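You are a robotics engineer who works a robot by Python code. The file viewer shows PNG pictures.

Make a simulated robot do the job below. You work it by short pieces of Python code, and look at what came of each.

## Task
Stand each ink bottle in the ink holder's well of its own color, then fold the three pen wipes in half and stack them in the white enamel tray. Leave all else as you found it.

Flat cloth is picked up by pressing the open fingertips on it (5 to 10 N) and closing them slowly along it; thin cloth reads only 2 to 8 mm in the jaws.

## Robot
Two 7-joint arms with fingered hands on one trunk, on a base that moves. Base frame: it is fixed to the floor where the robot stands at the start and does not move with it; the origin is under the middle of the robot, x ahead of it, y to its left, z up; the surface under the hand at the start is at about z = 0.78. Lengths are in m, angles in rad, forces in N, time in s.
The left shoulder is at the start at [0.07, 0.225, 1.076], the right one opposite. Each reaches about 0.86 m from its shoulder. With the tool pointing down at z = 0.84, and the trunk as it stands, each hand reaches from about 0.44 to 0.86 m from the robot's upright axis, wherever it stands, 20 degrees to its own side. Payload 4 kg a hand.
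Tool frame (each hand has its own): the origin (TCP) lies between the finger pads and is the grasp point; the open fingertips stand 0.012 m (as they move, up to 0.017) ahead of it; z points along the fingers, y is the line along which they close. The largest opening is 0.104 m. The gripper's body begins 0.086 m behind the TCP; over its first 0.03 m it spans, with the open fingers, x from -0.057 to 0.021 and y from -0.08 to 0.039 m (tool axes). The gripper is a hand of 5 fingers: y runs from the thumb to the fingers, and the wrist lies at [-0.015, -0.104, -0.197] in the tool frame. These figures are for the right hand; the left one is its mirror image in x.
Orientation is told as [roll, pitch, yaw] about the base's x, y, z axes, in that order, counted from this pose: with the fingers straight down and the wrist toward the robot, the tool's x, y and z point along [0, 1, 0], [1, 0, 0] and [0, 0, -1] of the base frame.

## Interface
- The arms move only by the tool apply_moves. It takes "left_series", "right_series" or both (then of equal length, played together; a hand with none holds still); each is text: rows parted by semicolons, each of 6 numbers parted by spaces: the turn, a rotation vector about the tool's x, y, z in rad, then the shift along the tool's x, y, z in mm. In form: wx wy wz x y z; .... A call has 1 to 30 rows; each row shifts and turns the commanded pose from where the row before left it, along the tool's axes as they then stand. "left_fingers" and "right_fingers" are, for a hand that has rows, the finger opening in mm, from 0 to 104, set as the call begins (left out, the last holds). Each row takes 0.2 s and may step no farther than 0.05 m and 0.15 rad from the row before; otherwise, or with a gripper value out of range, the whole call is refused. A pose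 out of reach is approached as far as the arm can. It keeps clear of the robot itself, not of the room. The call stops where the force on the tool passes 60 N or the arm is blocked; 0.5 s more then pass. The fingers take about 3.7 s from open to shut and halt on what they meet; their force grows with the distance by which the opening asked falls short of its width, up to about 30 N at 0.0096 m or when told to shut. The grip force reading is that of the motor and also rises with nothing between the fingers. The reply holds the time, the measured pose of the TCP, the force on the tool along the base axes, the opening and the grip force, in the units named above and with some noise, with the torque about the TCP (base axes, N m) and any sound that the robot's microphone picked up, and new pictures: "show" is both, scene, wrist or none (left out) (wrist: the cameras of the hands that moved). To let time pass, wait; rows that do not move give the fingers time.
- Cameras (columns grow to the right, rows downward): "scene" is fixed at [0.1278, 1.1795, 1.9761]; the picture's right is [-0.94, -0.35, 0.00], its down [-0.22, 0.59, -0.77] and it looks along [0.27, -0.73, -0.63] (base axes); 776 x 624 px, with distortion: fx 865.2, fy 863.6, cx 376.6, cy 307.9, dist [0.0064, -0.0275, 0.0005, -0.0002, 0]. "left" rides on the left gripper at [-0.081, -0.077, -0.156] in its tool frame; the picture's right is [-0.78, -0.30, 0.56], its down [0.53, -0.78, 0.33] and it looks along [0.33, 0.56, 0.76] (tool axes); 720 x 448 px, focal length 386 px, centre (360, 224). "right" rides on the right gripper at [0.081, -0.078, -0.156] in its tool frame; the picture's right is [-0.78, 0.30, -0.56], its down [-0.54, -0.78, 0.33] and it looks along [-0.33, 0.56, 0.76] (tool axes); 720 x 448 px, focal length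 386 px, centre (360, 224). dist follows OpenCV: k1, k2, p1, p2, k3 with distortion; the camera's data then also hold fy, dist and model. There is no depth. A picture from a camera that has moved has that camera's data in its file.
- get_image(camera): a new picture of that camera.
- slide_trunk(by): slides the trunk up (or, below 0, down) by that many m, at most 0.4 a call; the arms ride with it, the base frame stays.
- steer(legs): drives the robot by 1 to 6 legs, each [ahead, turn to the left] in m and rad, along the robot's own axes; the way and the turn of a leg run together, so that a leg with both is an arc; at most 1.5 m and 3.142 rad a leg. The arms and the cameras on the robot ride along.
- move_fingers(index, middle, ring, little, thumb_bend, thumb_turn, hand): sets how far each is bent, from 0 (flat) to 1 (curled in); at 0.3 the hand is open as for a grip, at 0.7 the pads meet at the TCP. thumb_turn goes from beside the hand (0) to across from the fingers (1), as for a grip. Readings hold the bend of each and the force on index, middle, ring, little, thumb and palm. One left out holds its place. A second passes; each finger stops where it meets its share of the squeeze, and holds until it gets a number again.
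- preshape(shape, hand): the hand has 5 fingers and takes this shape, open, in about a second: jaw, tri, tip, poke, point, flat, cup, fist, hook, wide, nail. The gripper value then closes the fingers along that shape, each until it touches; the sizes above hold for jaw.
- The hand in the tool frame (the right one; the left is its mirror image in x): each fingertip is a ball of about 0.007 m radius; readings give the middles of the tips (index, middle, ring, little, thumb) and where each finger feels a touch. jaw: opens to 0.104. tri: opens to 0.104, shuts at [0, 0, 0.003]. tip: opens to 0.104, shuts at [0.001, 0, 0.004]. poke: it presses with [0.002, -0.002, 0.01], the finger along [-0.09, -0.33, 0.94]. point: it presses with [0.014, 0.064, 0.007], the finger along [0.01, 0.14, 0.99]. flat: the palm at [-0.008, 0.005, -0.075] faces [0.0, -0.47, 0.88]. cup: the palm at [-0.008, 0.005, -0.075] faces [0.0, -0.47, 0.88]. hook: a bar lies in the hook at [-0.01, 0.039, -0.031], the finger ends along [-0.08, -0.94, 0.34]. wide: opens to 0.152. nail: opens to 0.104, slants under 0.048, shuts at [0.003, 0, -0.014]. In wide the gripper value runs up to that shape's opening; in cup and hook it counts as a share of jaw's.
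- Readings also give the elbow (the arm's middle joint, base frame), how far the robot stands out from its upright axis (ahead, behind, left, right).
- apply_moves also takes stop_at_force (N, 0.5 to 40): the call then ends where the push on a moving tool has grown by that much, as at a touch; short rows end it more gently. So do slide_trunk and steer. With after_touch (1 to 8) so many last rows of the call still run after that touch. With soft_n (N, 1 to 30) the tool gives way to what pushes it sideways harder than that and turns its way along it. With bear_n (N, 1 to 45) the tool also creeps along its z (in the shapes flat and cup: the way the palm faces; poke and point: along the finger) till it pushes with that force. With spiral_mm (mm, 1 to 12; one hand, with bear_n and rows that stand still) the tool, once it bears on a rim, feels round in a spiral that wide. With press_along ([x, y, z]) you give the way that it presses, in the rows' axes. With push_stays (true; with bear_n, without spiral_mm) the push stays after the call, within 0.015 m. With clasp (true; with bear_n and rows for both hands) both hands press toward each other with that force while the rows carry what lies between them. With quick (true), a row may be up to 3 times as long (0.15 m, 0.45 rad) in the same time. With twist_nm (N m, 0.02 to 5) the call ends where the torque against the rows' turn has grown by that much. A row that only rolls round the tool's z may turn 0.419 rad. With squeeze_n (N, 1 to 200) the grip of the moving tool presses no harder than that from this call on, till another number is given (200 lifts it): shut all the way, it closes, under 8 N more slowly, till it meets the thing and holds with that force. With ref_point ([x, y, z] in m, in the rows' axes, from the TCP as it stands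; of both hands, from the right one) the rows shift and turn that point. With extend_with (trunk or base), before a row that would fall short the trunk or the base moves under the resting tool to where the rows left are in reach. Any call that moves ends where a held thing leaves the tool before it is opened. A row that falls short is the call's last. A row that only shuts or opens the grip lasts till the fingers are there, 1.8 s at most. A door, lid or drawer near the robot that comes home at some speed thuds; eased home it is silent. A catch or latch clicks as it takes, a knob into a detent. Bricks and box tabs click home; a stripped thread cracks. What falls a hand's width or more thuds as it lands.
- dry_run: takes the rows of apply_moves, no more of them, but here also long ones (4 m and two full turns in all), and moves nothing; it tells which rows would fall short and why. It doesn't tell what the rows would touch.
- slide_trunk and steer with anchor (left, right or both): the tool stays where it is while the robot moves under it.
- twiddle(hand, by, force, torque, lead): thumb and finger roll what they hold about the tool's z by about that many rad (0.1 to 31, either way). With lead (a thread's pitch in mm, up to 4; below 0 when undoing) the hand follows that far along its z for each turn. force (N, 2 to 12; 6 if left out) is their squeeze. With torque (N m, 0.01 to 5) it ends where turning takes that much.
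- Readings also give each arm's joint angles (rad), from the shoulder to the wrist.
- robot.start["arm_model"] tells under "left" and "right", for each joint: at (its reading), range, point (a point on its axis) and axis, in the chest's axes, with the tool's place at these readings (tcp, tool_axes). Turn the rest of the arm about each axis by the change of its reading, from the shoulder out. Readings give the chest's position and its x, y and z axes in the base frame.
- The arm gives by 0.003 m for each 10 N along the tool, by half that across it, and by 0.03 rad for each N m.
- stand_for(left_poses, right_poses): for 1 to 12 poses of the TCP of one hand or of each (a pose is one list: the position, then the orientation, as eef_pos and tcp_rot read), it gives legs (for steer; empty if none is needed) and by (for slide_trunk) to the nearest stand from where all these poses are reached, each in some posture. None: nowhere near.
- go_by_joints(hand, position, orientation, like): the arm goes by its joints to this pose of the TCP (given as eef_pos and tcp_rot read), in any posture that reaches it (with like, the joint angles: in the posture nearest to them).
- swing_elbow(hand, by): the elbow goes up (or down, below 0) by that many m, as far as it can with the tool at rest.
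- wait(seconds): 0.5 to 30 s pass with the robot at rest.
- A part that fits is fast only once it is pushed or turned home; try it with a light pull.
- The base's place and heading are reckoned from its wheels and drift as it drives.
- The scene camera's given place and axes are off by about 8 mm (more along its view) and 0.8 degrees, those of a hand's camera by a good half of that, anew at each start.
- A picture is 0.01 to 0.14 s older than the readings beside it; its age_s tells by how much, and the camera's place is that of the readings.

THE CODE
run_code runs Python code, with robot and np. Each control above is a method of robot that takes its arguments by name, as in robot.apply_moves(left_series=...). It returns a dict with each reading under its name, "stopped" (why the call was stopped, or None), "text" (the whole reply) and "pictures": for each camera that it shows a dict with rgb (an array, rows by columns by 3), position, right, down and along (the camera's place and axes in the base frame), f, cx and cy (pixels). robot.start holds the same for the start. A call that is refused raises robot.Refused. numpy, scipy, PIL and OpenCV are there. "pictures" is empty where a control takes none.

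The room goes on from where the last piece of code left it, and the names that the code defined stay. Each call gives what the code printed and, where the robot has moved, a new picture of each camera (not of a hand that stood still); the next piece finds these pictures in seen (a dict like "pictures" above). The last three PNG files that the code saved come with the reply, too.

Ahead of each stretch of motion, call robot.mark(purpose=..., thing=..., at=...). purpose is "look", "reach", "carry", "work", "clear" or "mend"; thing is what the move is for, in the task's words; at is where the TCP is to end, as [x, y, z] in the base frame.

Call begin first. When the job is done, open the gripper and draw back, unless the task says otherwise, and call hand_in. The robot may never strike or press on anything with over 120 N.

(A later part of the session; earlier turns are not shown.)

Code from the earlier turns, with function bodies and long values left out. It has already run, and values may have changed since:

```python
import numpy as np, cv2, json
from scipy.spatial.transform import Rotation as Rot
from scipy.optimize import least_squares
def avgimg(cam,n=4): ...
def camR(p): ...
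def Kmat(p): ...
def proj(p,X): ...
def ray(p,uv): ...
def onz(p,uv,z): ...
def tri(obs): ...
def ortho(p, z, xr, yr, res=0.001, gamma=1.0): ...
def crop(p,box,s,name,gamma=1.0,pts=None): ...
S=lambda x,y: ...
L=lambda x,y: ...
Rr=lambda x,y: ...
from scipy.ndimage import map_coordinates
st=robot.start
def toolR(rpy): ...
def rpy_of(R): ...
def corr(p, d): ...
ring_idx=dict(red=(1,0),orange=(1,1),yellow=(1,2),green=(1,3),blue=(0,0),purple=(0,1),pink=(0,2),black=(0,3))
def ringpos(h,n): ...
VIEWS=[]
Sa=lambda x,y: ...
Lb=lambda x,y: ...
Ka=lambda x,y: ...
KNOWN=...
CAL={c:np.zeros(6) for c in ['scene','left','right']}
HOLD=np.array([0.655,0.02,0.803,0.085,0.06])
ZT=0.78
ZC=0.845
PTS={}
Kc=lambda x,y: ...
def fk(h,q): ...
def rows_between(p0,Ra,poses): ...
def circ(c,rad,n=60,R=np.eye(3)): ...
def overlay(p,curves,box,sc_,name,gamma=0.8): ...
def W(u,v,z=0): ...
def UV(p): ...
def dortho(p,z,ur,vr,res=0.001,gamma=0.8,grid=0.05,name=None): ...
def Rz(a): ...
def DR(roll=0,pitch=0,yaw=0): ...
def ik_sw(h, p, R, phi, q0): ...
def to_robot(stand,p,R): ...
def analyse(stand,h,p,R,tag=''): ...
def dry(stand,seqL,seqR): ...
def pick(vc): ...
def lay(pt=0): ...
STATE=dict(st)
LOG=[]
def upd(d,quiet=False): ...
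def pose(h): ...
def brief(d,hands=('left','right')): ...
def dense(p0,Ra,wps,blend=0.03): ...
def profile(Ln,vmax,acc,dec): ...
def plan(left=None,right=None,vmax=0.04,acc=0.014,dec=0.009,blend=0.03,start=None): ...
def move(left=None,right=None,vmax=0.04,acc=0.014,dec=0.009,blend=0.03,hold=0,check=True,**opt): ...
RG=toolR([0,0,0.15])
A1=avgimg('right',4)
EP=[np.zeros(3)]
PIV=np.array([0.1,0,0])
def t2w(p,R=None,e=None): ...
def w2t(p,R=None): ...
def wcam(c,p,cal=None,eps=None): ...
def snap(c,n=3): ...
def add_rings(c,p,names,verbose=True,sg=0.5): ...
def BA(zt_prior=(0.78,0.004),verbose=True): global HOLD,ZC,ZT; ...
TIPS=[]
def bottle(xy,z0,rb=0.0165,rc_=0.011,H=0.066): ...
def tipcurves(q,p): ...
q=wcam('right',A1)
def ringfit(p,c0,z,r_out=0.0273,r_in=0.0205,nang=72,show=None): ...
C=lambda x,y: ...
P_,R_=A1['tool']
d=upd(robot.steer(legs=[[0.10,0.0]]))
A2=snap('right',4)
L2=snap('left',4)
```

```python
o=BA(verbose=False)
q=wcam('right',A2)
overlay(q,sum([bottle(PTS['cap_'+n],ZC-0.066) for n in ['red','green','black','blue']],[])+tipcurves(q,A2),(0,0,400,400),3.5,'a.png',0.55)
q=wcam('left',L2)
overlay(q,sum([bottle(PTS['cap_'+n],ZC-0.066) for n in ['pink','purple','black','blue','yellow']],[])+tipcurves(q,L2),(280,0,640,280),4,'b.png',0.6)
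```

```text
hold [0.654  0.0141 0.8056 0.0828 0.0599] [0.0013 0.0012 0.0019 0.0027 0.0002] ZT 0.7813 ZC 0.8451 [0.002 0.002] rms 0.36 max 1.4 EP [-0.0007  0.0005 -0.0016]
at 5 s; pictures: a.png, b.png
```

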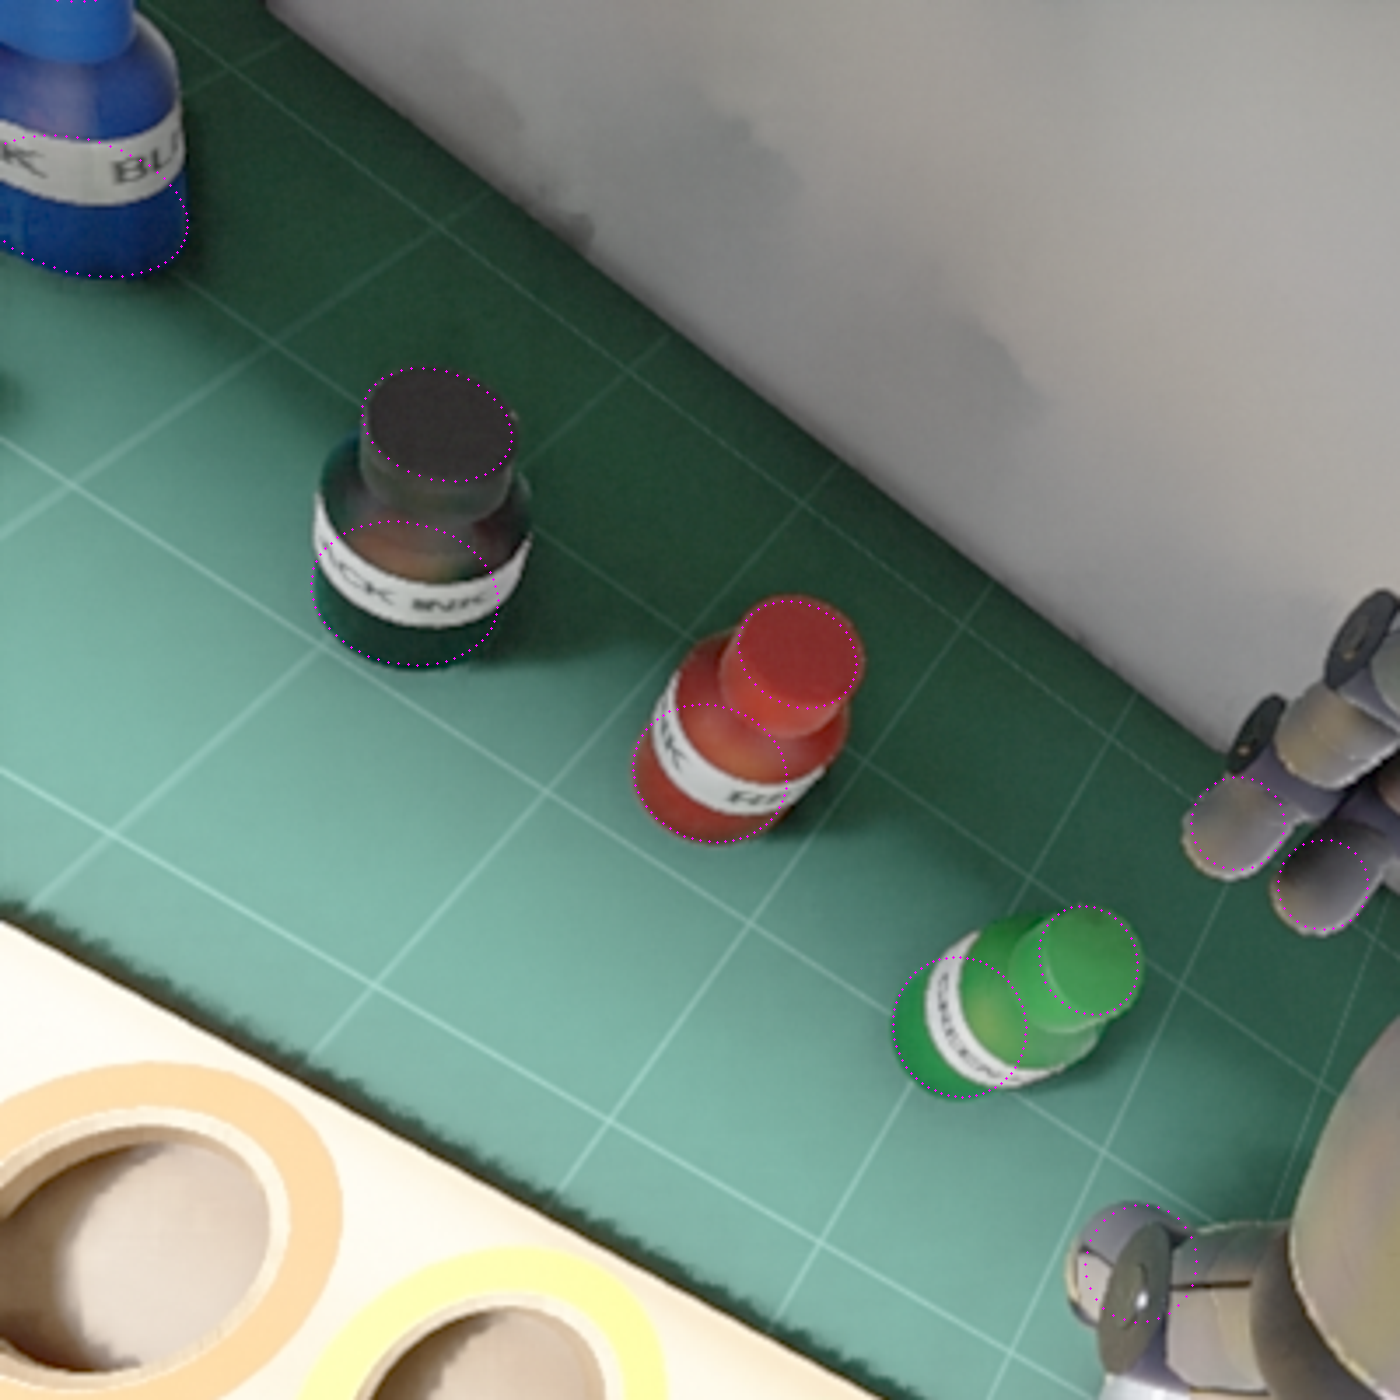

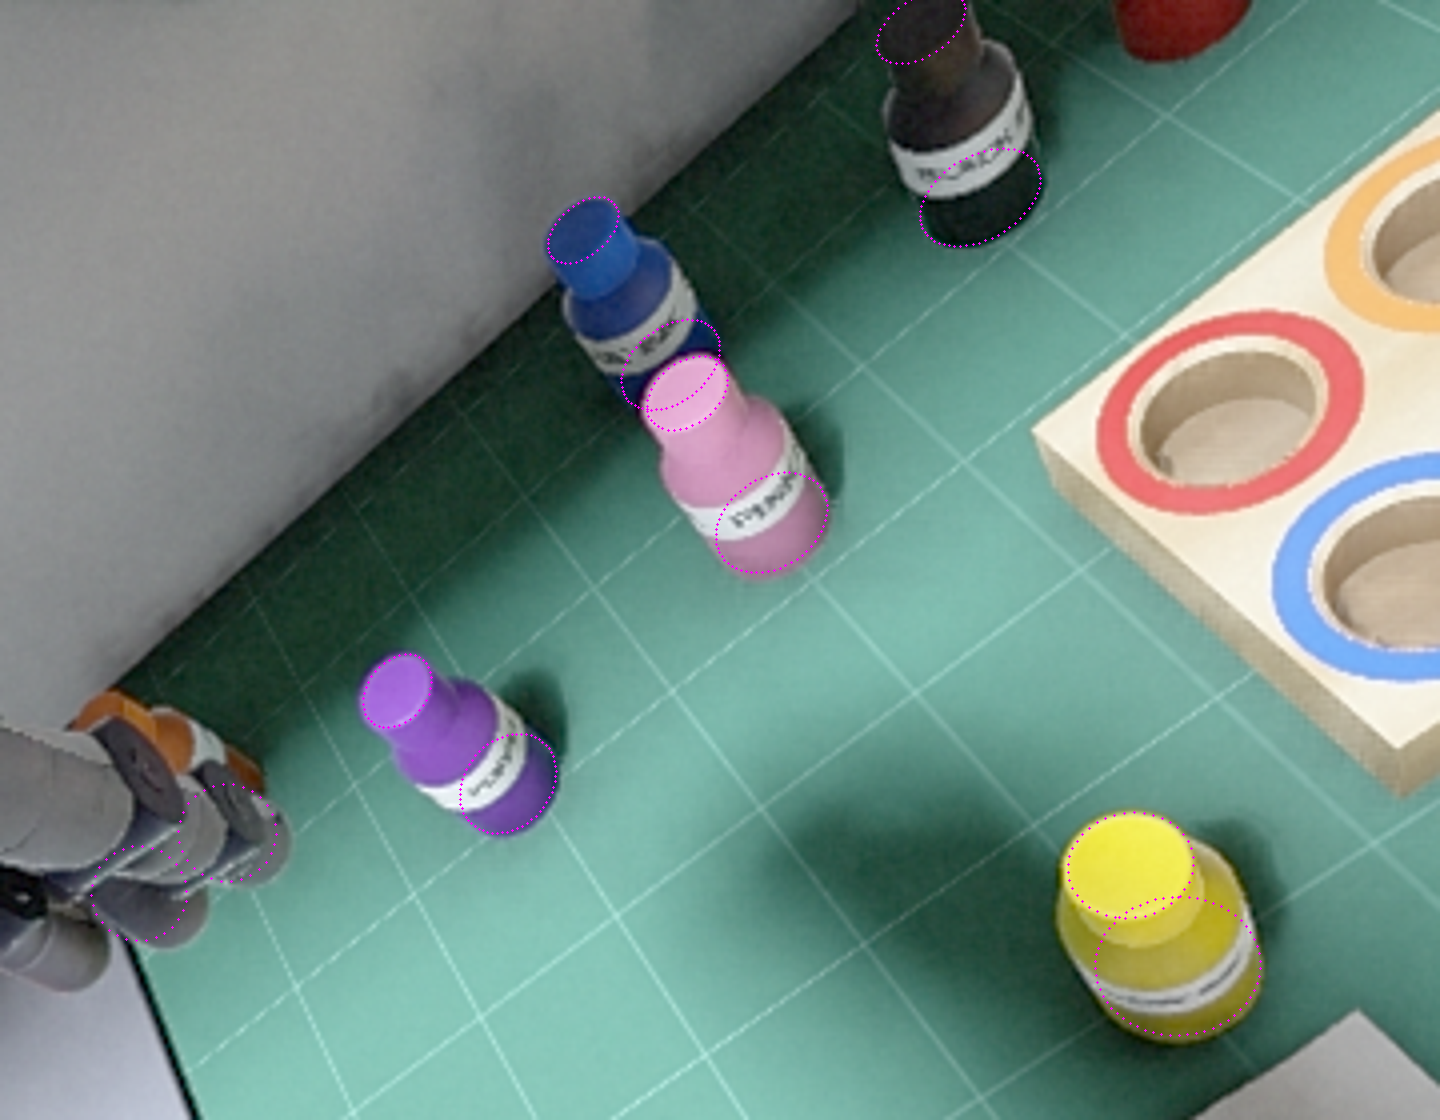

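```python
for n,uv in dict(black=(442,425),red=(799,652),green=(1091,960)).items(): VIEWS.append(('right',A2,'cap_'+n,np.array(uv)/3.5,0.8))
C=lambda x,y:np.array([280+x/4,y/4])
for n,uv in dict(blue=(583,231),pink=(686,392),purple=(396,690),yellow=(1131,864)).items(): VIEWS.append(('left',L2,'cap_'+n,C(*uv),0.6))
P_,R_=L2['tool']
for i,uv in ((0,(238,833)),(1,(157,899))): TIPS.append(('left',L2,P_+R_@L2['tips'][i],C(*uv),2.5))
o=BA()
q=wcam('right',A2)
print('back wall u',[UV(onz(q,np.array(uv)/3.5,ZT))[:2] for uv in [(270,18),(670,335),(990,585),(1220,752)]])
g=robot.get_image(camera='right'); print(g['text'][:300]); print(g['pictures']['right']['position'],A2['position'])
```

```text
hold [0.6539 0.0146 0.8064 0.0823 0.0599] [0.0012 0.001  0.0018 0.0026 0.0002] ZT 0.7821 ZC 0.8460 [0.0018 0.0018] rms 0.37 max 1.5 EP [-0.0007  0.0002 -0.0011]
cal {'scene': array([-0.0091, -0.0076, -0.0098,  0.004 , -0.0011, -0.0064]), 'left': array([-0.0057,  0.0006, -0.0026,  0.0029, -0.0024, -0.0025]), 'right': array([-0.006 , -0.0041, -0.0005,  0.0022,  0.0018,  0.0002])}
cap_black [0.8382 0.0158 0.846 ] [0.0017 0.0012]
cap_blue [0.8603 0.1109 0.846 ] [0.002  0.0012]
cap_green [ 0.8374 -0.1332  0.846 ] [0.0017 0.0013]
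cap_orange [0.824  0.3121 0.846 ] [0.0023 0.0017]
cap_pink [0.7848 0.114  0.846 ] [0.0017 0.0011]
cap_purple [0.7613 0.2193 0.846 ] [0.0017 0.0012]
cap_red [ 0.8487 -0.0527  0.846 ] [0.0017 0.0012]
cap_yellow [0.6125 0.099  0.846 ] [0.0012 0.0009]
back wall u [array([0.9326, 0.0491]), array([ 0.9308, -0.0545]), array([ 0.93  , -0.1524]), array([ 0.933 , -0.2321])]
taken
[ 0.7129 -0.0661  1.0798] [ 0.7129 -0.0661  1.0798]
at 5 s; pictures: none, as the robot has not moved
```

```python
def T(p,R): return w2t(np.array(p,float),R)
def grasp_pt(n,R): 
    c=PTS['cap_'+n].copy(); c[2]=ZC-0.004; return c-R@np.array([0,0.001,0])
def close(h,sq=10,rows=3):
    d=upd(robot.apply_moves(**{h+'_series':';'.join(['0 0 0 0 0 0']*rows),h+'_fingers':0},squeeze_n=sq)); brief(d,[h]); print('tips',np.array(d[h+'_fingertips'])[[0,1,4]].tolist()); return d
g=grasp_pt('green',RG)
robot.mark(purpose='reach',thing='green ink bottle',at=w2t(g).tolist())
d=move(right=[T(g+[0,0,0.045],RG),T(g,RG)],right_fingers=38,vmax=0.03)
d=close('right',10,1)
G1=snap('right',3); q=wcam('right',G1)
overlay(q,bottle(PTS['cap_green'],ZC-0.066)+tipcurves(q,G1),(200,150,480,400),4,'a.png',0.55)
```

```text
t 6.5 stopped None base [0.1007, 0.0006, 0.001] chest [0.1008, 0.0004, 1.0758]
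right pos [0.8369, -0.1328, 0.8424] uv [ 0.8222 -0.205 ] rot [0.002, -0.002, 0.152] F [0.3, -0.1, 0.0] w 0.0372 ff [0.0, 0.0, 0.0, 0.1, 0.1, 0.0] elbow(uv) [ 0.4428 -0.3548  0.975 ] q [1.21, 0.328, -0.949, 1.084, 0.754, -1.223, 0.442]
  >> right joints allow a turn about the tool's z of: [1.222, -0.873]
t 8.2 stopped None base [0.1007, 0.0006, 0.001] chest [0.1008, 0.0003, 1.0758]
right pos [0.8368, -0.1329, 0.8427] uv [ 0.8221 -0.2051] rot [0.002, -0.002, 0.152] F [-0.1, -0.4, -0.3] w 0.0167 ff [3.1, 3.4, 0.0, 0.0, 6.4, 0.0] elbow(uv) [ 0.4428 -0.3558  0.975 ] q [1.21, 0.328, -0.949, 1.084, 0.754, -1.223, 0.442]
  >> right joints allow a turn about the tool's z of: [1.222, -0.873]
tips [[0.0097, 0.0141, 0.0044], [-0.009, 0.014, 0.0036], [-0.0002, -0.0165, 0.0029]]
at 8 s; pictures: scene, right, a.png
```

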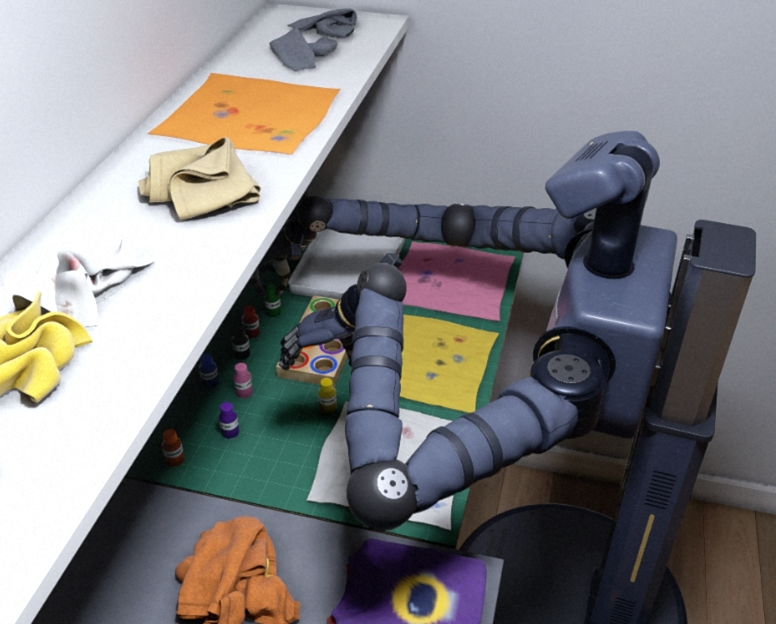

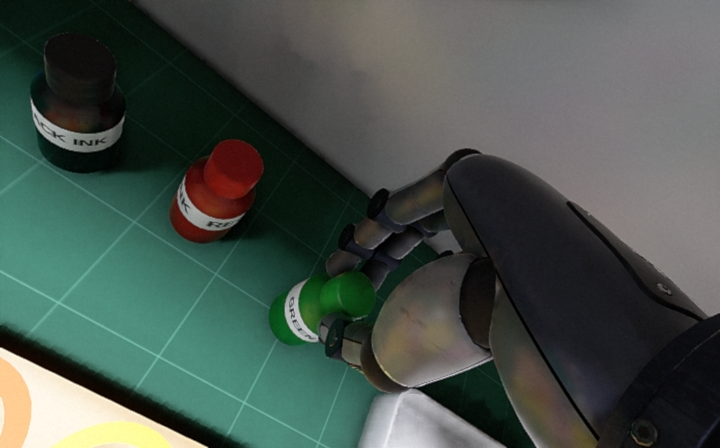

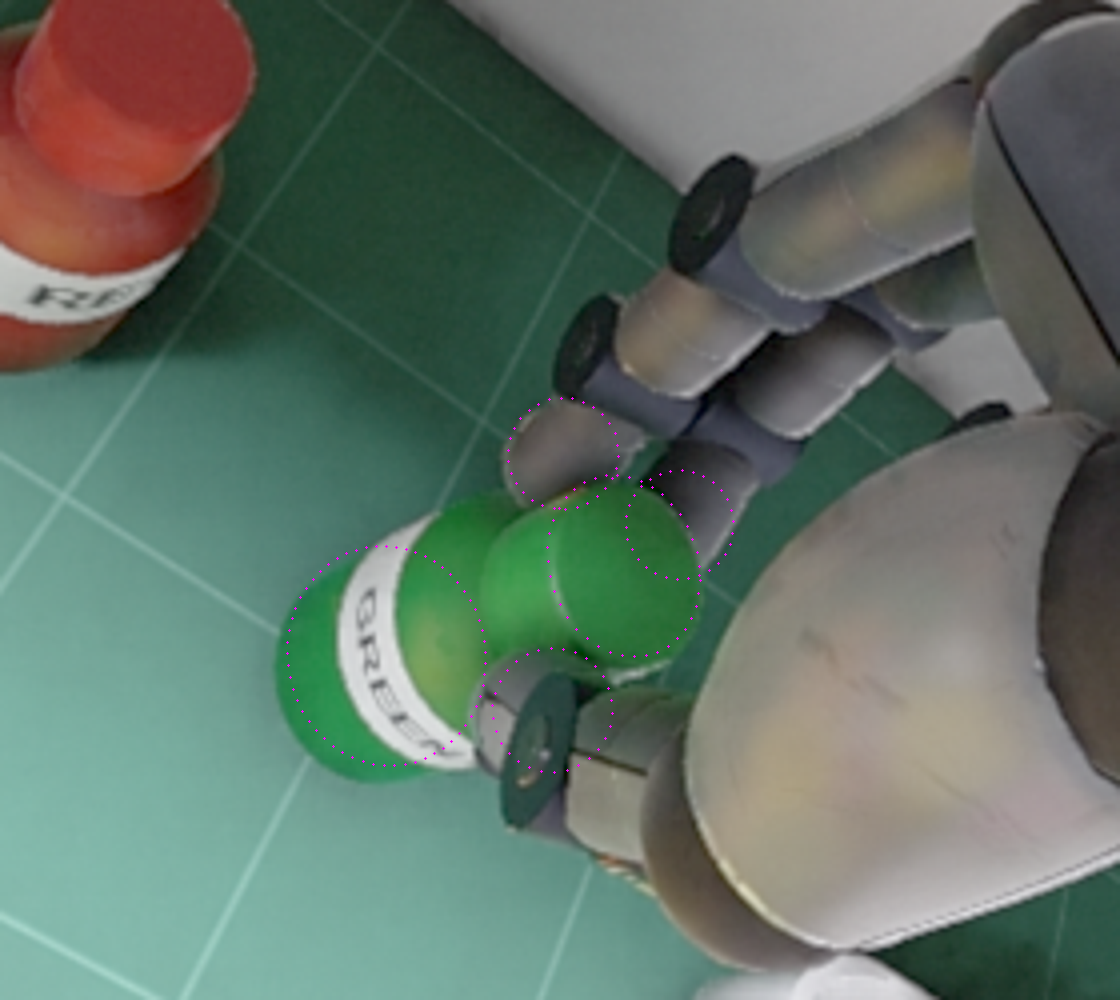

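```python
RB=0.0168
def basefit(q,c0,rad=RB,a0=-70,a1=75):
    img=np.asarray(q['rgb']).astype(float); img=255*(np.clip(img,0,255)/255)**0.6
    c=np.array(c0[:2],float); z=c0[2]
    for it in range(5):
        v=q['position'][:2]-c; th=np.arctan2(v[1],v[0])+np.radians(np.linspace(a0,a1,40)); w=0.0035 if it<2 else 0.0016
        rs=np.arange(rad-w,rad+w,0.0001); X=c[0]+np.outer(np.cos(th),rs); Y=c[1]+np.outer(np.sin(th),rs)
        uv=proj(q,np.stack([X.ravel(),Y.ravel(),np.full(X.size,z)],1))-0.5
        V=np.stack([map_coordinates(img[...,ch],[uv[:,1],uv[:,0]],order=1,mode='nearest') for ch in range(3)],1).reshape(len(th),len(rs),3)
        G=np.linalg.norm(V[:,6:]-V[:,:-6],axis=2); k=G.argmax(1); e=rs[k+3]
        E=np.stack([c[0]+e*np.cos(th),c[1]+e*np.sin(th)],1)
        o=least_squares(lambda x:np.hypot(*(E-x).T)-rad,c,loss='cauchy',f_scale=0.0003); c=o.x
    return np.array([c[0],c[1],z]),np.median(np.abs(o.fun))
def held_base(h,p,zoff=0.0615,guess=(0,0)):
    q=wcam(h,p); P,R=t2w(*p['tool']); c0=P+R@np.array([guess[0],guess[1],0])-[0,0,zoff]
    c,e=basefit(q,c0); return c,R.T@(c-P),e
c,off,e=held_base('right',G1); print('base',c,'in tool',off,e)
def carry(h,n,R,off,via=None,zlift=None,**kw):
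    P,_=t2w(*pose(h)); wl=ringpos(HOLD,n); tgt=wl+[0,0,0.008]-R@off
    zl=zlift or tgt[2]+0.018
    wps=[T([P[0],P[1],zl],t2w(*pose(h))[1])]+([T(v,R) for v in via] if via else [])+[T([tgt[0],tgt[1],zl],R),T(tgt,R)]
    robot.mark(purpose='carry',thing=n+' ink bottle',at=w2t(tgt-[0,0,0.029]).tolist())
    return move(**{h:wps},**kw)
def align(h,n,off,box=None,rings=None,name='a.png'):
    p=snap(h,3); q=wcam(h,p); c,off2,e=held_base(h,p,guess=off[:2])
    wl=ringpos(HOLD,n); offs=[]
    for m in (rings or ring_idx):
        X=ringpos(HOLD,m); f=ringfit(q,X,X[2])
        if f is not None and f[3]>=80 and f[4]<0.00015 and abs(f[1]-0.0273)<0.0005 and np.linalg.norm(f[0]-X)<0.004: offs.append((m,(f[0]-X)[:2],1/(0.03+np.linalg.norm(X-wl))**2))
    print('ring offs mm',[(m,np.round(x*1000,1).tolist()) for m,x,_ in offs])
    if offs: wl=wl+np.r_[np.average([x for _,x,_ in offs],0,[w for *_,w in offs]),0]
    dl=(wl-c)[:2]; print('in tool',off2,'fit err',e,'needed shift mm',np.round(dl*1000,1),'gap',c[2]-wl[2])
    uv=proj(q,c)[0]; box=box or (int(uv[0]-110),int(uv[1]-110),int(uv[0]+110),int(uv[1]+110))
    overlay(q,[circ(c,RB),circ(wl,0.0273,90),circ(wl,0.0205,70)],box,4,name,0.65)
    return p,dl,c[2]-wl[2],[m for m,_,_ in offs]
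d=carry('right','green',RG,off)
H1,dl,gap,used=align('right','green',off)
```

```text
base [ 0.8345 -0.1332  0.7812] in tool [ 0.0004 -0.0015  0.0615] 9.943370600775867e-05
t 10.1 stopped None base [0.1007, 0.0006, 0.001] chest [0.1009, 0.0002, 1.0753]
right pos [0.7299, -0.1588, 0.876] uv [ 0.7133 -0.2216] rot [-0.002, 0.0, 0.15] F [-1.3, -0.7, -0.2] w 0.0165 ff [4.5, 5.0, 0.0, 0.1, 8.8, 0.1] elbow(uv) [ 0.3917 -0.4337  0.96  ] q [1.107, 0.599, -0.908, 1.67, 0.791, -1.463, 0.658]
  >> right joints allow a turn about the tool's z of: [2.443, -2.094]
ring offs mm [('orange', [-0.1, -0.0]), ('yellow', [-0.1, -0.0]), ('green', [-0.2, 0.0]), ('pink', [-0.1, 0.0]), ('black', [-0.3, 0.1])]
in tool [ 0.0014 -0.0013  0.0615] fit err 0.0002890858743003835 needed shift mm [ 0.6 -1.2] gap 0.008053199128611466
at 10 s; pictures: scene, right, a.png
```

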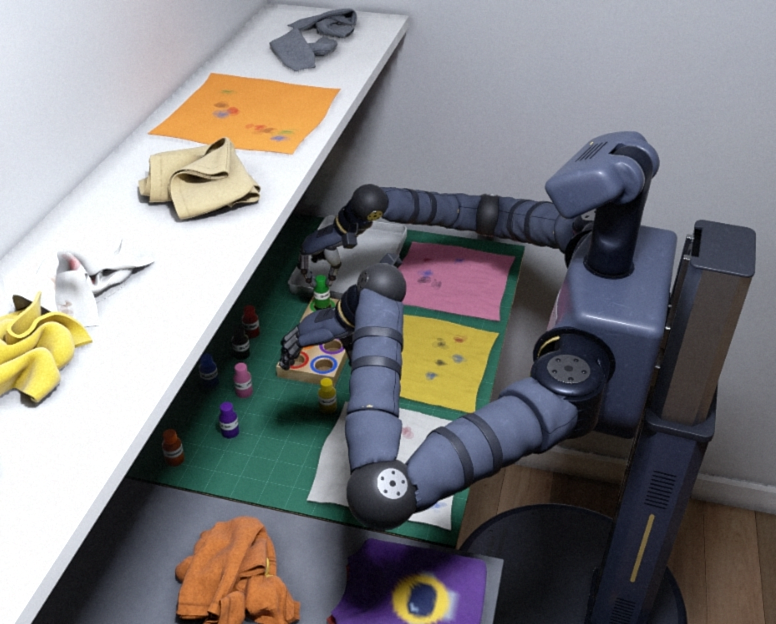

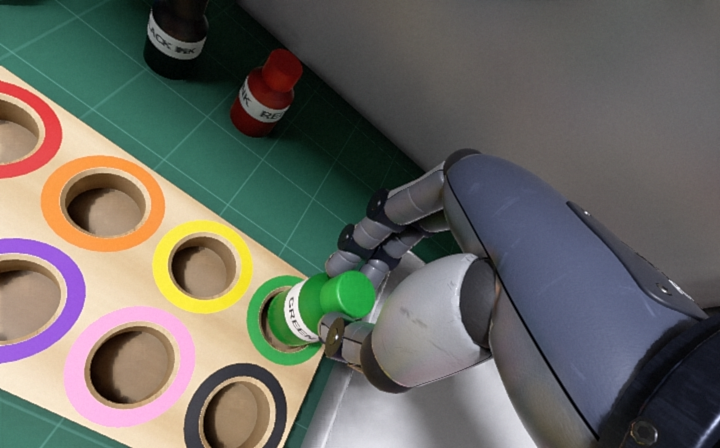

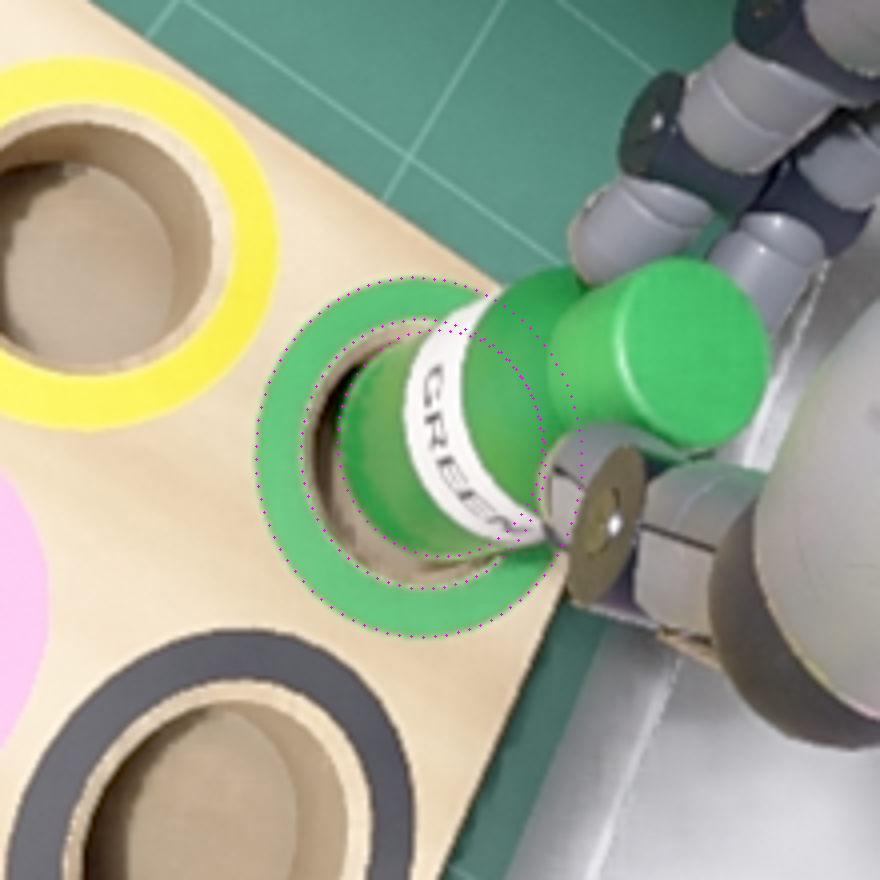

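```python
def insert(h,dl,gap,depth=0.0235):
    P,R=t2w(*pose(h)); a=P+np.r_[dl,-0.005]; 
    zs=np.linspace(0,gap+depth-0.005,7)
    kw={h+'_series':rows_between(*pose(h),[T(a-[0,0,z],R) for z in zs])}
    d=upd(robot.apply_moves(**kw,stop_at_force=5)); brief(d,[h])
    print('bottle bottom below holder top: %.4f'%(P[2]-t2w(*pose(h))[0][2]-gap)); return d
d=insert('right',np.array([0.0005,-0.0006]),gap)
```

```text
t 12.4 stopped stopped in row 7 (right hand): the force on the tool changed by as much as was asked; the commanded pose now lies on the row's line, as far along as the tool got base [0.1007, 0.0006, 0.001] chest [0.1005, 0.0002, 1.0752]
right pos [0.7305, -0.1596, 0.8481] uv [ 0.7139 -0.2225] rot [-0.002, 0.0, 0.15] F [-0.7, -1.0, 1.7] w 0.0167 ff [5.0, 4.5, 0.0, 0.0, 9.1, 0.1] elbow(uv) [ 0.3848 -0.4331  0.947 ] q [1.056, 0.602, -0.92, 1.662, 0.756, -1.41, 0.658]
  >> right joints allow a turn about the tool's z of: [2.443, -2.094]
  >> stopped in row 7 (right hand): the force on the tool changed by as much as was asked; the commanded pose now lies on the row's line, as far along as the tool got
bottle bottom below holder top: 0.0198
at 12 s; pictures: scene, right
```

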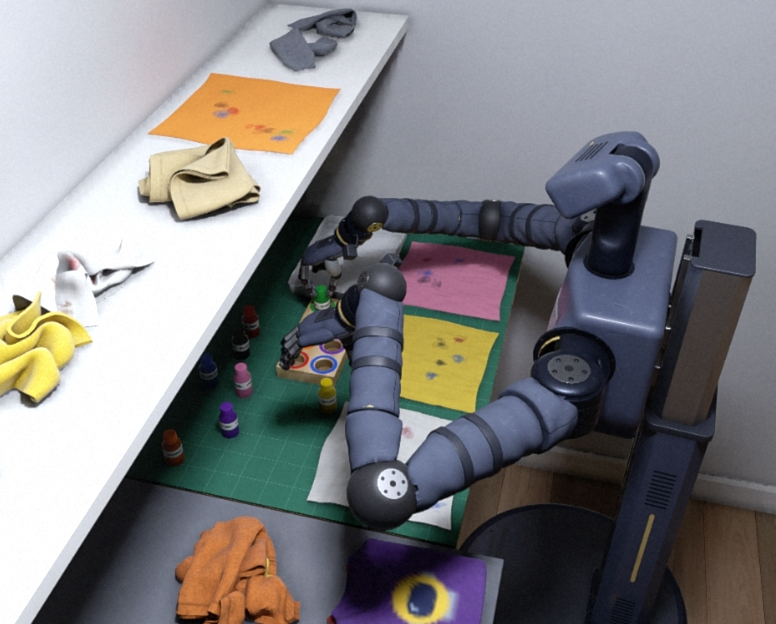

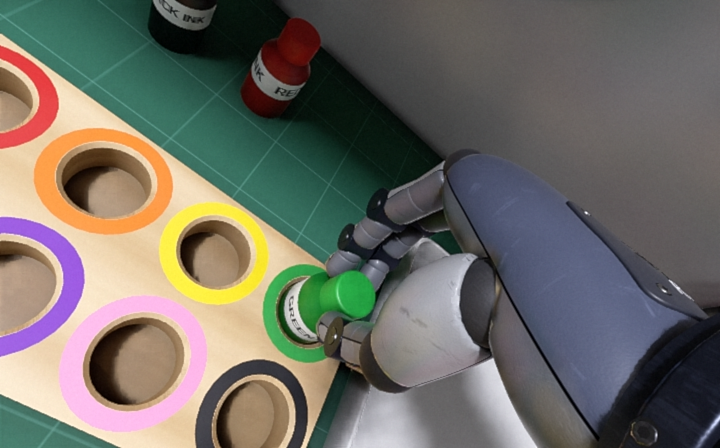

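```python
def release(h,n,w=37):
    robot.mark(purpose='clear',thing=n+' ink bottle',at=(pose(h)[0]+[0,0,0.04]).tolist())
    d=upd(robot.apply_moves(**{h+'_series':'0 0 0 0 0 0',h+'_fingers':w})); print('released: w',d[h+'_width'],d[h+'_finger forces'],d['stopped']); return d
def fetch(h,n,R,via=None,ztop=0.89,**kw):
    g=grasp_pt(n,R)+R@np.array([0,0.001,0]); P,Rc=t2w(*pose(h))
    robot.mark(purpose='reach',thing=n+' ink bottle',at=w2t(g).tolist())
    wps=([T([P[0],P[1],ztop],Rc)] if P[2]<ztop-0.005 else [])+([T(v,R) for v in via] if via else [])+[T([g[0],g[1],ztop],R),T(g,R)]
    return move(**{h:wps},blend=0.022,**kw)
def grip(h,n,box=None):
    d=close(h,10,1); p=snap(h,3); c,off,e=held_base(h,p); print('base',c,'was',PTS['cap_'+n][:2],'in tool',off,e)
    q=wcam(h,p); uv=proj(q,c)[0]
    overlay(q,[circ(c,RB)]+tipcurves(q,p),(int(uv[0]-110),int(uv[1]-110),int(uv[0]+110),int(uv[1]+110)),3,'g.png',0.55)
    return off,e
d=release('right','green')
d=fetch('right','red',RG)
off,e=grip('right','red')
```

```text
released: w 0.0372 [0.0, 0.0, 0.1, 0.0, 0.0, 0.0] None
t 16.2 stopped None base [0.1007, 0.0006, 0.001] chest [0.1008, 0.0004, 1.0753]
right pos [0.8497, -0.0516, 0.8422] uv [ 0.842  -0.1252] rot [-0.002, 0.0, 0.15] F [0.3, 0.2, 0.9] w 0.0376 ff [0.0, 0.0, 0.0, 0.1, 0.0, 0.0] elbow(uv) [ 0.4659 -0.2856  0.988 ] q [1.269, 0.11, -0.974, 0.878, 0.677, -1.197, 0.487]
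  >> right joints allow a turn about the tool's z of: [0.873, -0.873]
t 17.9 stopped None base [0.1007, 0.0006, 0.001] chest [0.1008, 0.0003, 1.0753]
right pos [0.8498, -0.0518, 0.8421] uv [ 0.8421 -0.1254] rot [-0.002, 0.0, 0.15] F [0.1, -0.3, 1.2] w 0.0167 ff [4.0, 4.9, 0.1, 0.0, 8.7, 0.1] elbow(uv) [ 0.466  -0.2866  0.988 ] q [1.269, 0.11, -0.974, 0.88, 0.677, -1.197, 0.489]
  >> right joints allow a turn about the tool's z of: [0.873, -0.873]
tips [[0.0083, 0.0131, 0.0042], [-0.0086, 0.0145, 0.003], [0.0005, -0.0173, 0.0028]]
base [ 0.848  -0.0531  0.7806] was [ 0.8487 -0.0527] in tool [-0.0004 -0.0011  0.0615] 9.837406096759212e-05
at 18 s; pictures: scene, right, g.png
```

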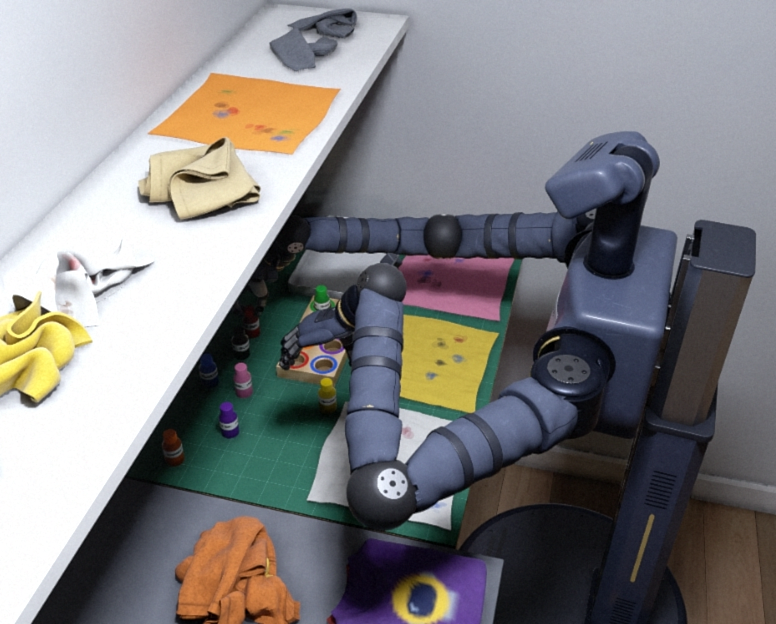

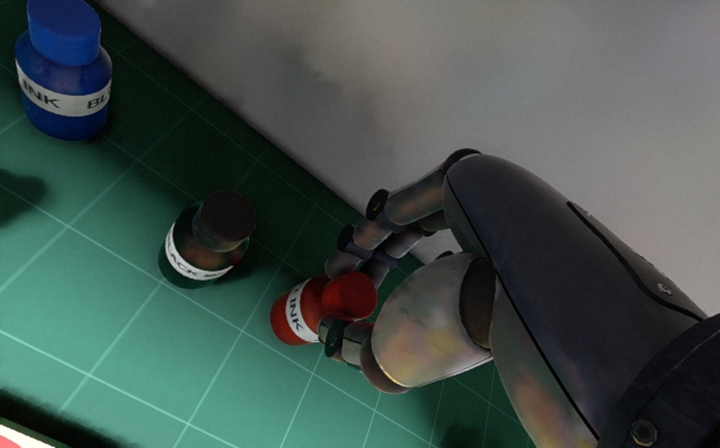

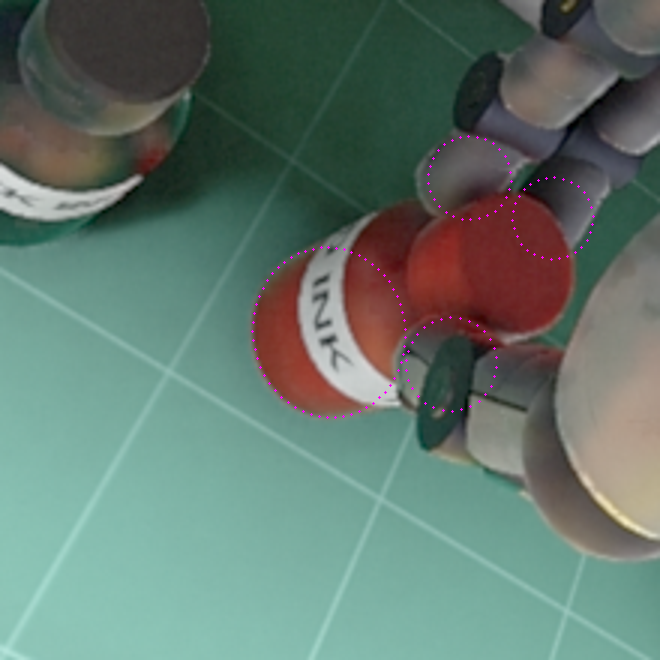

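```python
def place(h,n,R,off,**kw):
    d=carry(h,n,R,off,**kw)
    p,dl,gap,used=align(h,n,off)
    # the in-hand offset from the grasp picture is the cleaner one: blend both
    P,Rc=t2w(*pose(h)); dl0=(ringpos(HOLD,n)-(P+Rc@off))[:2]; print('shift by grasp picture',np.round(dl0*1000,1))
    if np.linalg.norm(dl-dl0)>0.002: print('DISAGREE, not inserting'); return p,dl,dl0,gap
    insert(h,(dl+dl0)/2,gap); return p,dl,dl0,gap
res=place('right','red',RG,off)
```

```text
t 20.0 stopped None base [0.1007, 0.0006, 0.001] chest [0.1009, 0.0004, 1.0754]
right pos [0.7145, 0.0203, 0.8755] uv [ 0.7136 -0.0419] rot [-0.002, 0.0, 0.15] F [-0.5, 0.1, -1.4] w 0.0165 ff [3.9, 5.0, 0.1, 0.0, 8.5, 0.1] elbow(uv) [ 0.4531 -0.3065  0.961 ] q [1.183, 0.18, -1.045, 1.518, 0.6, -1.58, 0.887]
  >> right joints allow a turn about the tool's z of: [1.571, -1.92]
ring offs mm [('orange', [0.1, 0.2]), ('yellow', [0.0, 0.3]), ('blue', [-0.1, 0.4])]
in tool [-0.0005 -0.001   0.0615] fit err 0.00015016152176367155 needed shift mm [0.6 0.8] gap 0.007554670899466709
shift by grasp picture [0.7 0.4]
t 22.3 stopped stopped in row 7 (right hand): the force on the tool changed by as much as was asked; the commanded pose now lies on the row's line, as far along as the tool got base [0.1007, 0.0006, 0.001] chest [0.1006, 0.0003, 1.0753]
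right pos [0.7157, 0.0211, 0.8476] uv [ 0.7148 -0.0412] rot [-0.002, 0.0, 0.15] F [0.2, -0.2, 1.4] w 0.0168 ff [4.4, 5.0, 0.0, 0.0, 9.0, 0.0] elbow(uv) [ 0.447 -0.307  0.947] q [1.138, 0.183, -1.066, 1.506, 0.565, -1.531, 0.892]
  >> right joints allow a turn about the tool's z of: [1.571, -1.92]
  >> stopped in row 7 (right hand): the force on the tool changed by as much as was asked; the commanded pose now lies on the row's line, as far along as the tool got
bottle bottom below holder top: 0.0203
at 22 s; pictures: scene, right, a.png
```

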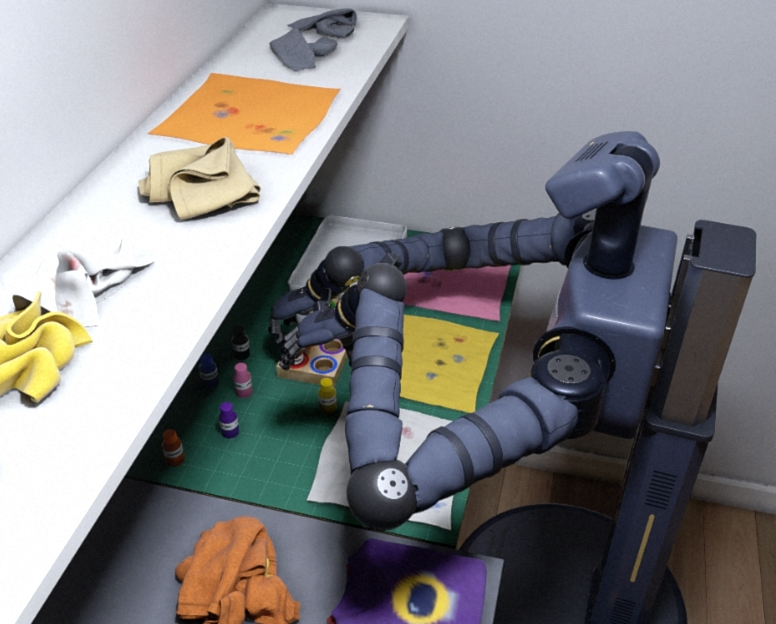

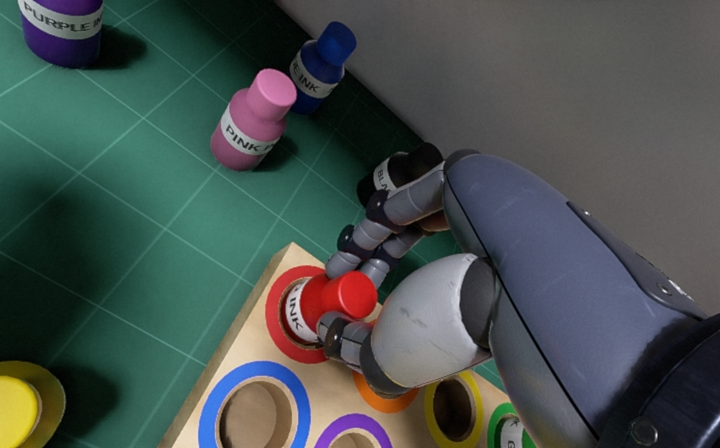

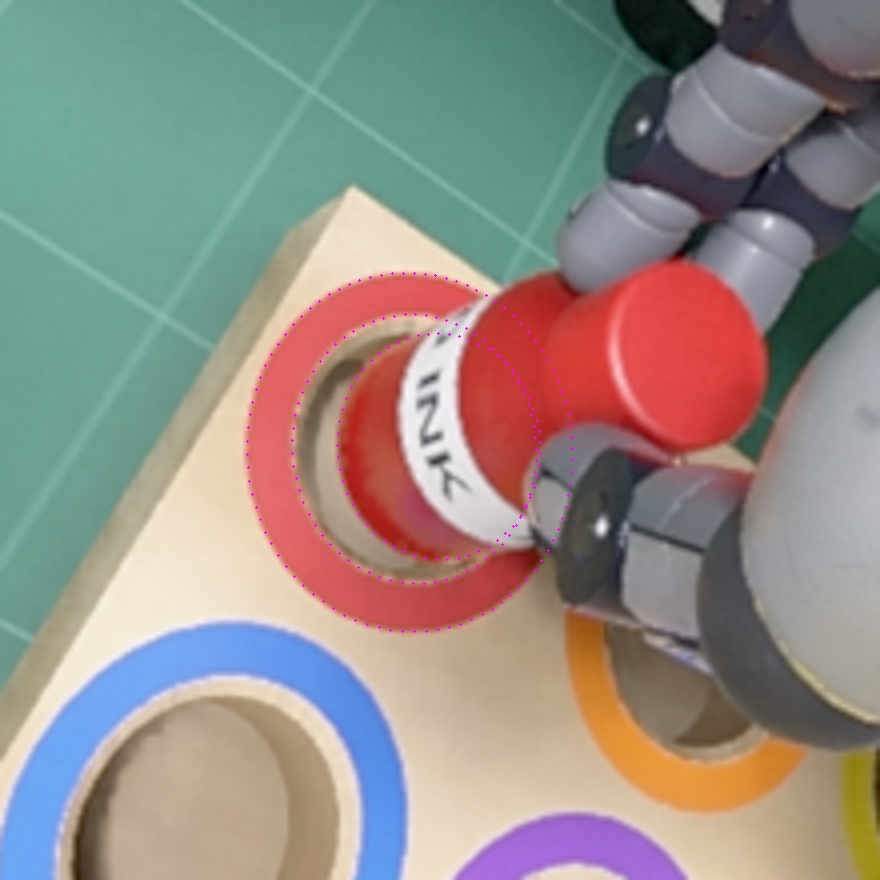

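```python
d=release('right','red')
d=fetch('right','black',RG)
off,e=grip('right','black')
```

```text
released: w 0.0376 [0.1, 0.1, 0.1, 0.0, 0.0, 0.1] None
t 25.9 stopped None base [0.1007, 0.0006, 0.001] chest [0.1008, 0.0005, 1.0754]
right pos [0.8386, 0.0164, 0.8422] uv [ 0.8369 -0.0565] rot [0.002, 0.002, 0.152] F [0.4, -0.7, 0.0] w 0.0376 ff [0.0, 0.0, 0.0, 0.0, 0.0, 0.0] elbow(uv) [ 0.4711 -0.2378  0.994 ] q [1.288, -0.035, -0.991, 0.794, 0.616, -1.201, 0.565]
  >> right joints allow a turn about the tool's z of: [0.698, -0.698]
t 27.6 stopped None base [0.1007, 0.0006, 0.001] chest [0.1008, 0.0004, 1.0754]
right pos [0.8387, 0.0166, 0.842] uv [ 0.837  -0.0563] rot [0.002, 0.0, 0.152] F [0.1, -0.7, 0.4] w 0.0162 ff [2.7, 3.2, 0.0, 0.0, 6.8, 0.0] elbow(uv) [ 0.4711 -0.2378  0.994 ] q [1.286, -0.035, -0.991, 0.794, 0.614, -1.199, 0.565]
  >> right joints allow a turn about the tool's z of: [0.698, -0.698]
tips [[0.0095, 0.0121, 0.0045], [-0.0092, 0.0127, 0.0046], [0.0005, -0.0181, 0.0027]]
base [0.8363 0.0159 0.7805] was [0.8382 0.0158] in tool [ 0.     -0.0017  0.0615] 9.791379278592874e-05
at 28 s; pictures: scene, right, g.png
```

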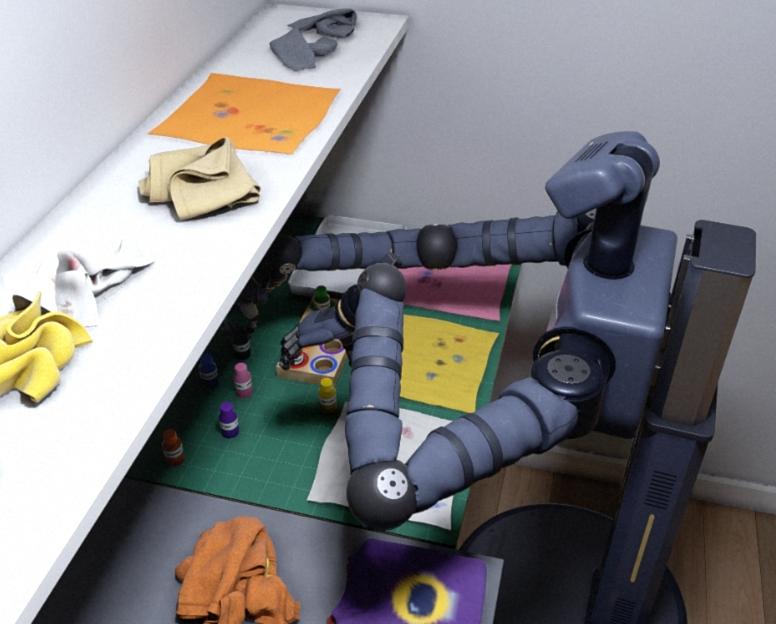

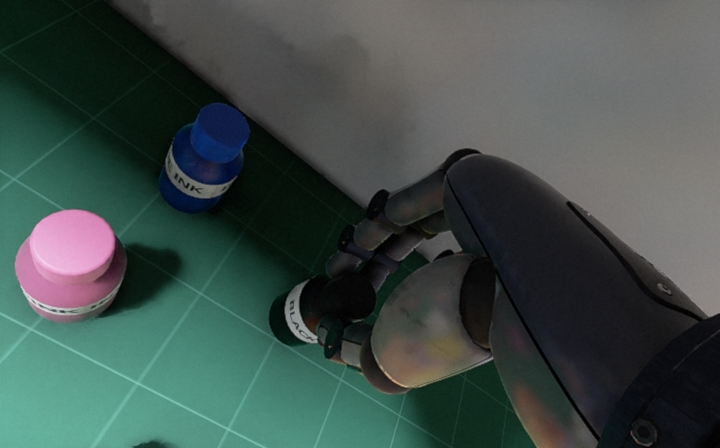

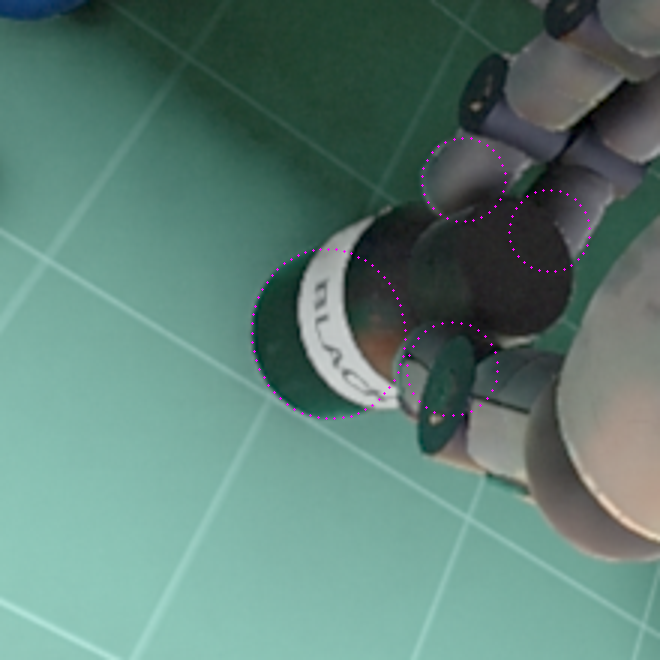

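```python
res=place('right','black',RG,off,via=[[0.69,-0.10,0.894]])
```

```text
t 30.2 stopped None base [0.1007, 0.0006, 0.001] chest [0.1009, 0.0002, 1.0758]
right pos [0.6718, -0.1648, 0.8757] uv [ 0.6549 -0.2225] rot [0.002, 0.002, 0.152] F [0.4, -0.8, -0.7] w 0.0155 ff [3.6, 4.6, 0.0, 0.1, 8.8, 0.1] elbow(uv) [ 0.3627 -0.4562  0.946 ] q [1.009, 0.689, -0.846, 1.916, 0.787, -1.552, 0.744]
  >> right joints allow a turn about the tool's z of: [2.443, -3.491]
ring offs mm [('red', [-0.6, 0.2]), ('orange', [-0.6, 0.1]), ('yellow', [-0.6, 0.2]), ('purple', [-0.6, 0.2]), ('pink', [-0.6, 0.2]), ('black', [-0.6, 0.3])]
in tool [ 0.0008 -0.0016  0.0615] fit err 0.00021186225538406822 needed shift mm [-1.1  0.5] gap 0.007757317267590991
shift by grasp picture [-0.5  1. ]
t 32.4 stopped stopped in row 7 (right hand): the force on the tool changed by as much as was asked; the commanded pose now lies on the row's line, as far along as the tool got base [0.1007, 0.0006, 0.001] chest [0.1005, 0.0003, 1.0758]
right pos [0.6707, -0.1631, 0.8477] uv [ 0.654  -0.2208] rot [0.002, 0.002, 0.152] F [-0.4, -0.9, 0.4] w 0.0155 ff [3.9, 4.8, 0.1, 0.1, 9.6, 0.0] elbow(uv) [ 0.3547 -0.4565  0.934 ] q [0.951, 0.693, -0.866, 1.915, 0.74, -1.497, 0.75]
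  >> right joints allow a turn about the tool's z of: [2.269, -3.491]
  >> stopped in row 7 (right hand): the force on the tool changed by as much as was asked; the commanded pose now lies on the row's line, as far along as the tool got
bottle bottom below holder top: 0.0202
at 32 s; pictures: scene, right, a.png
```

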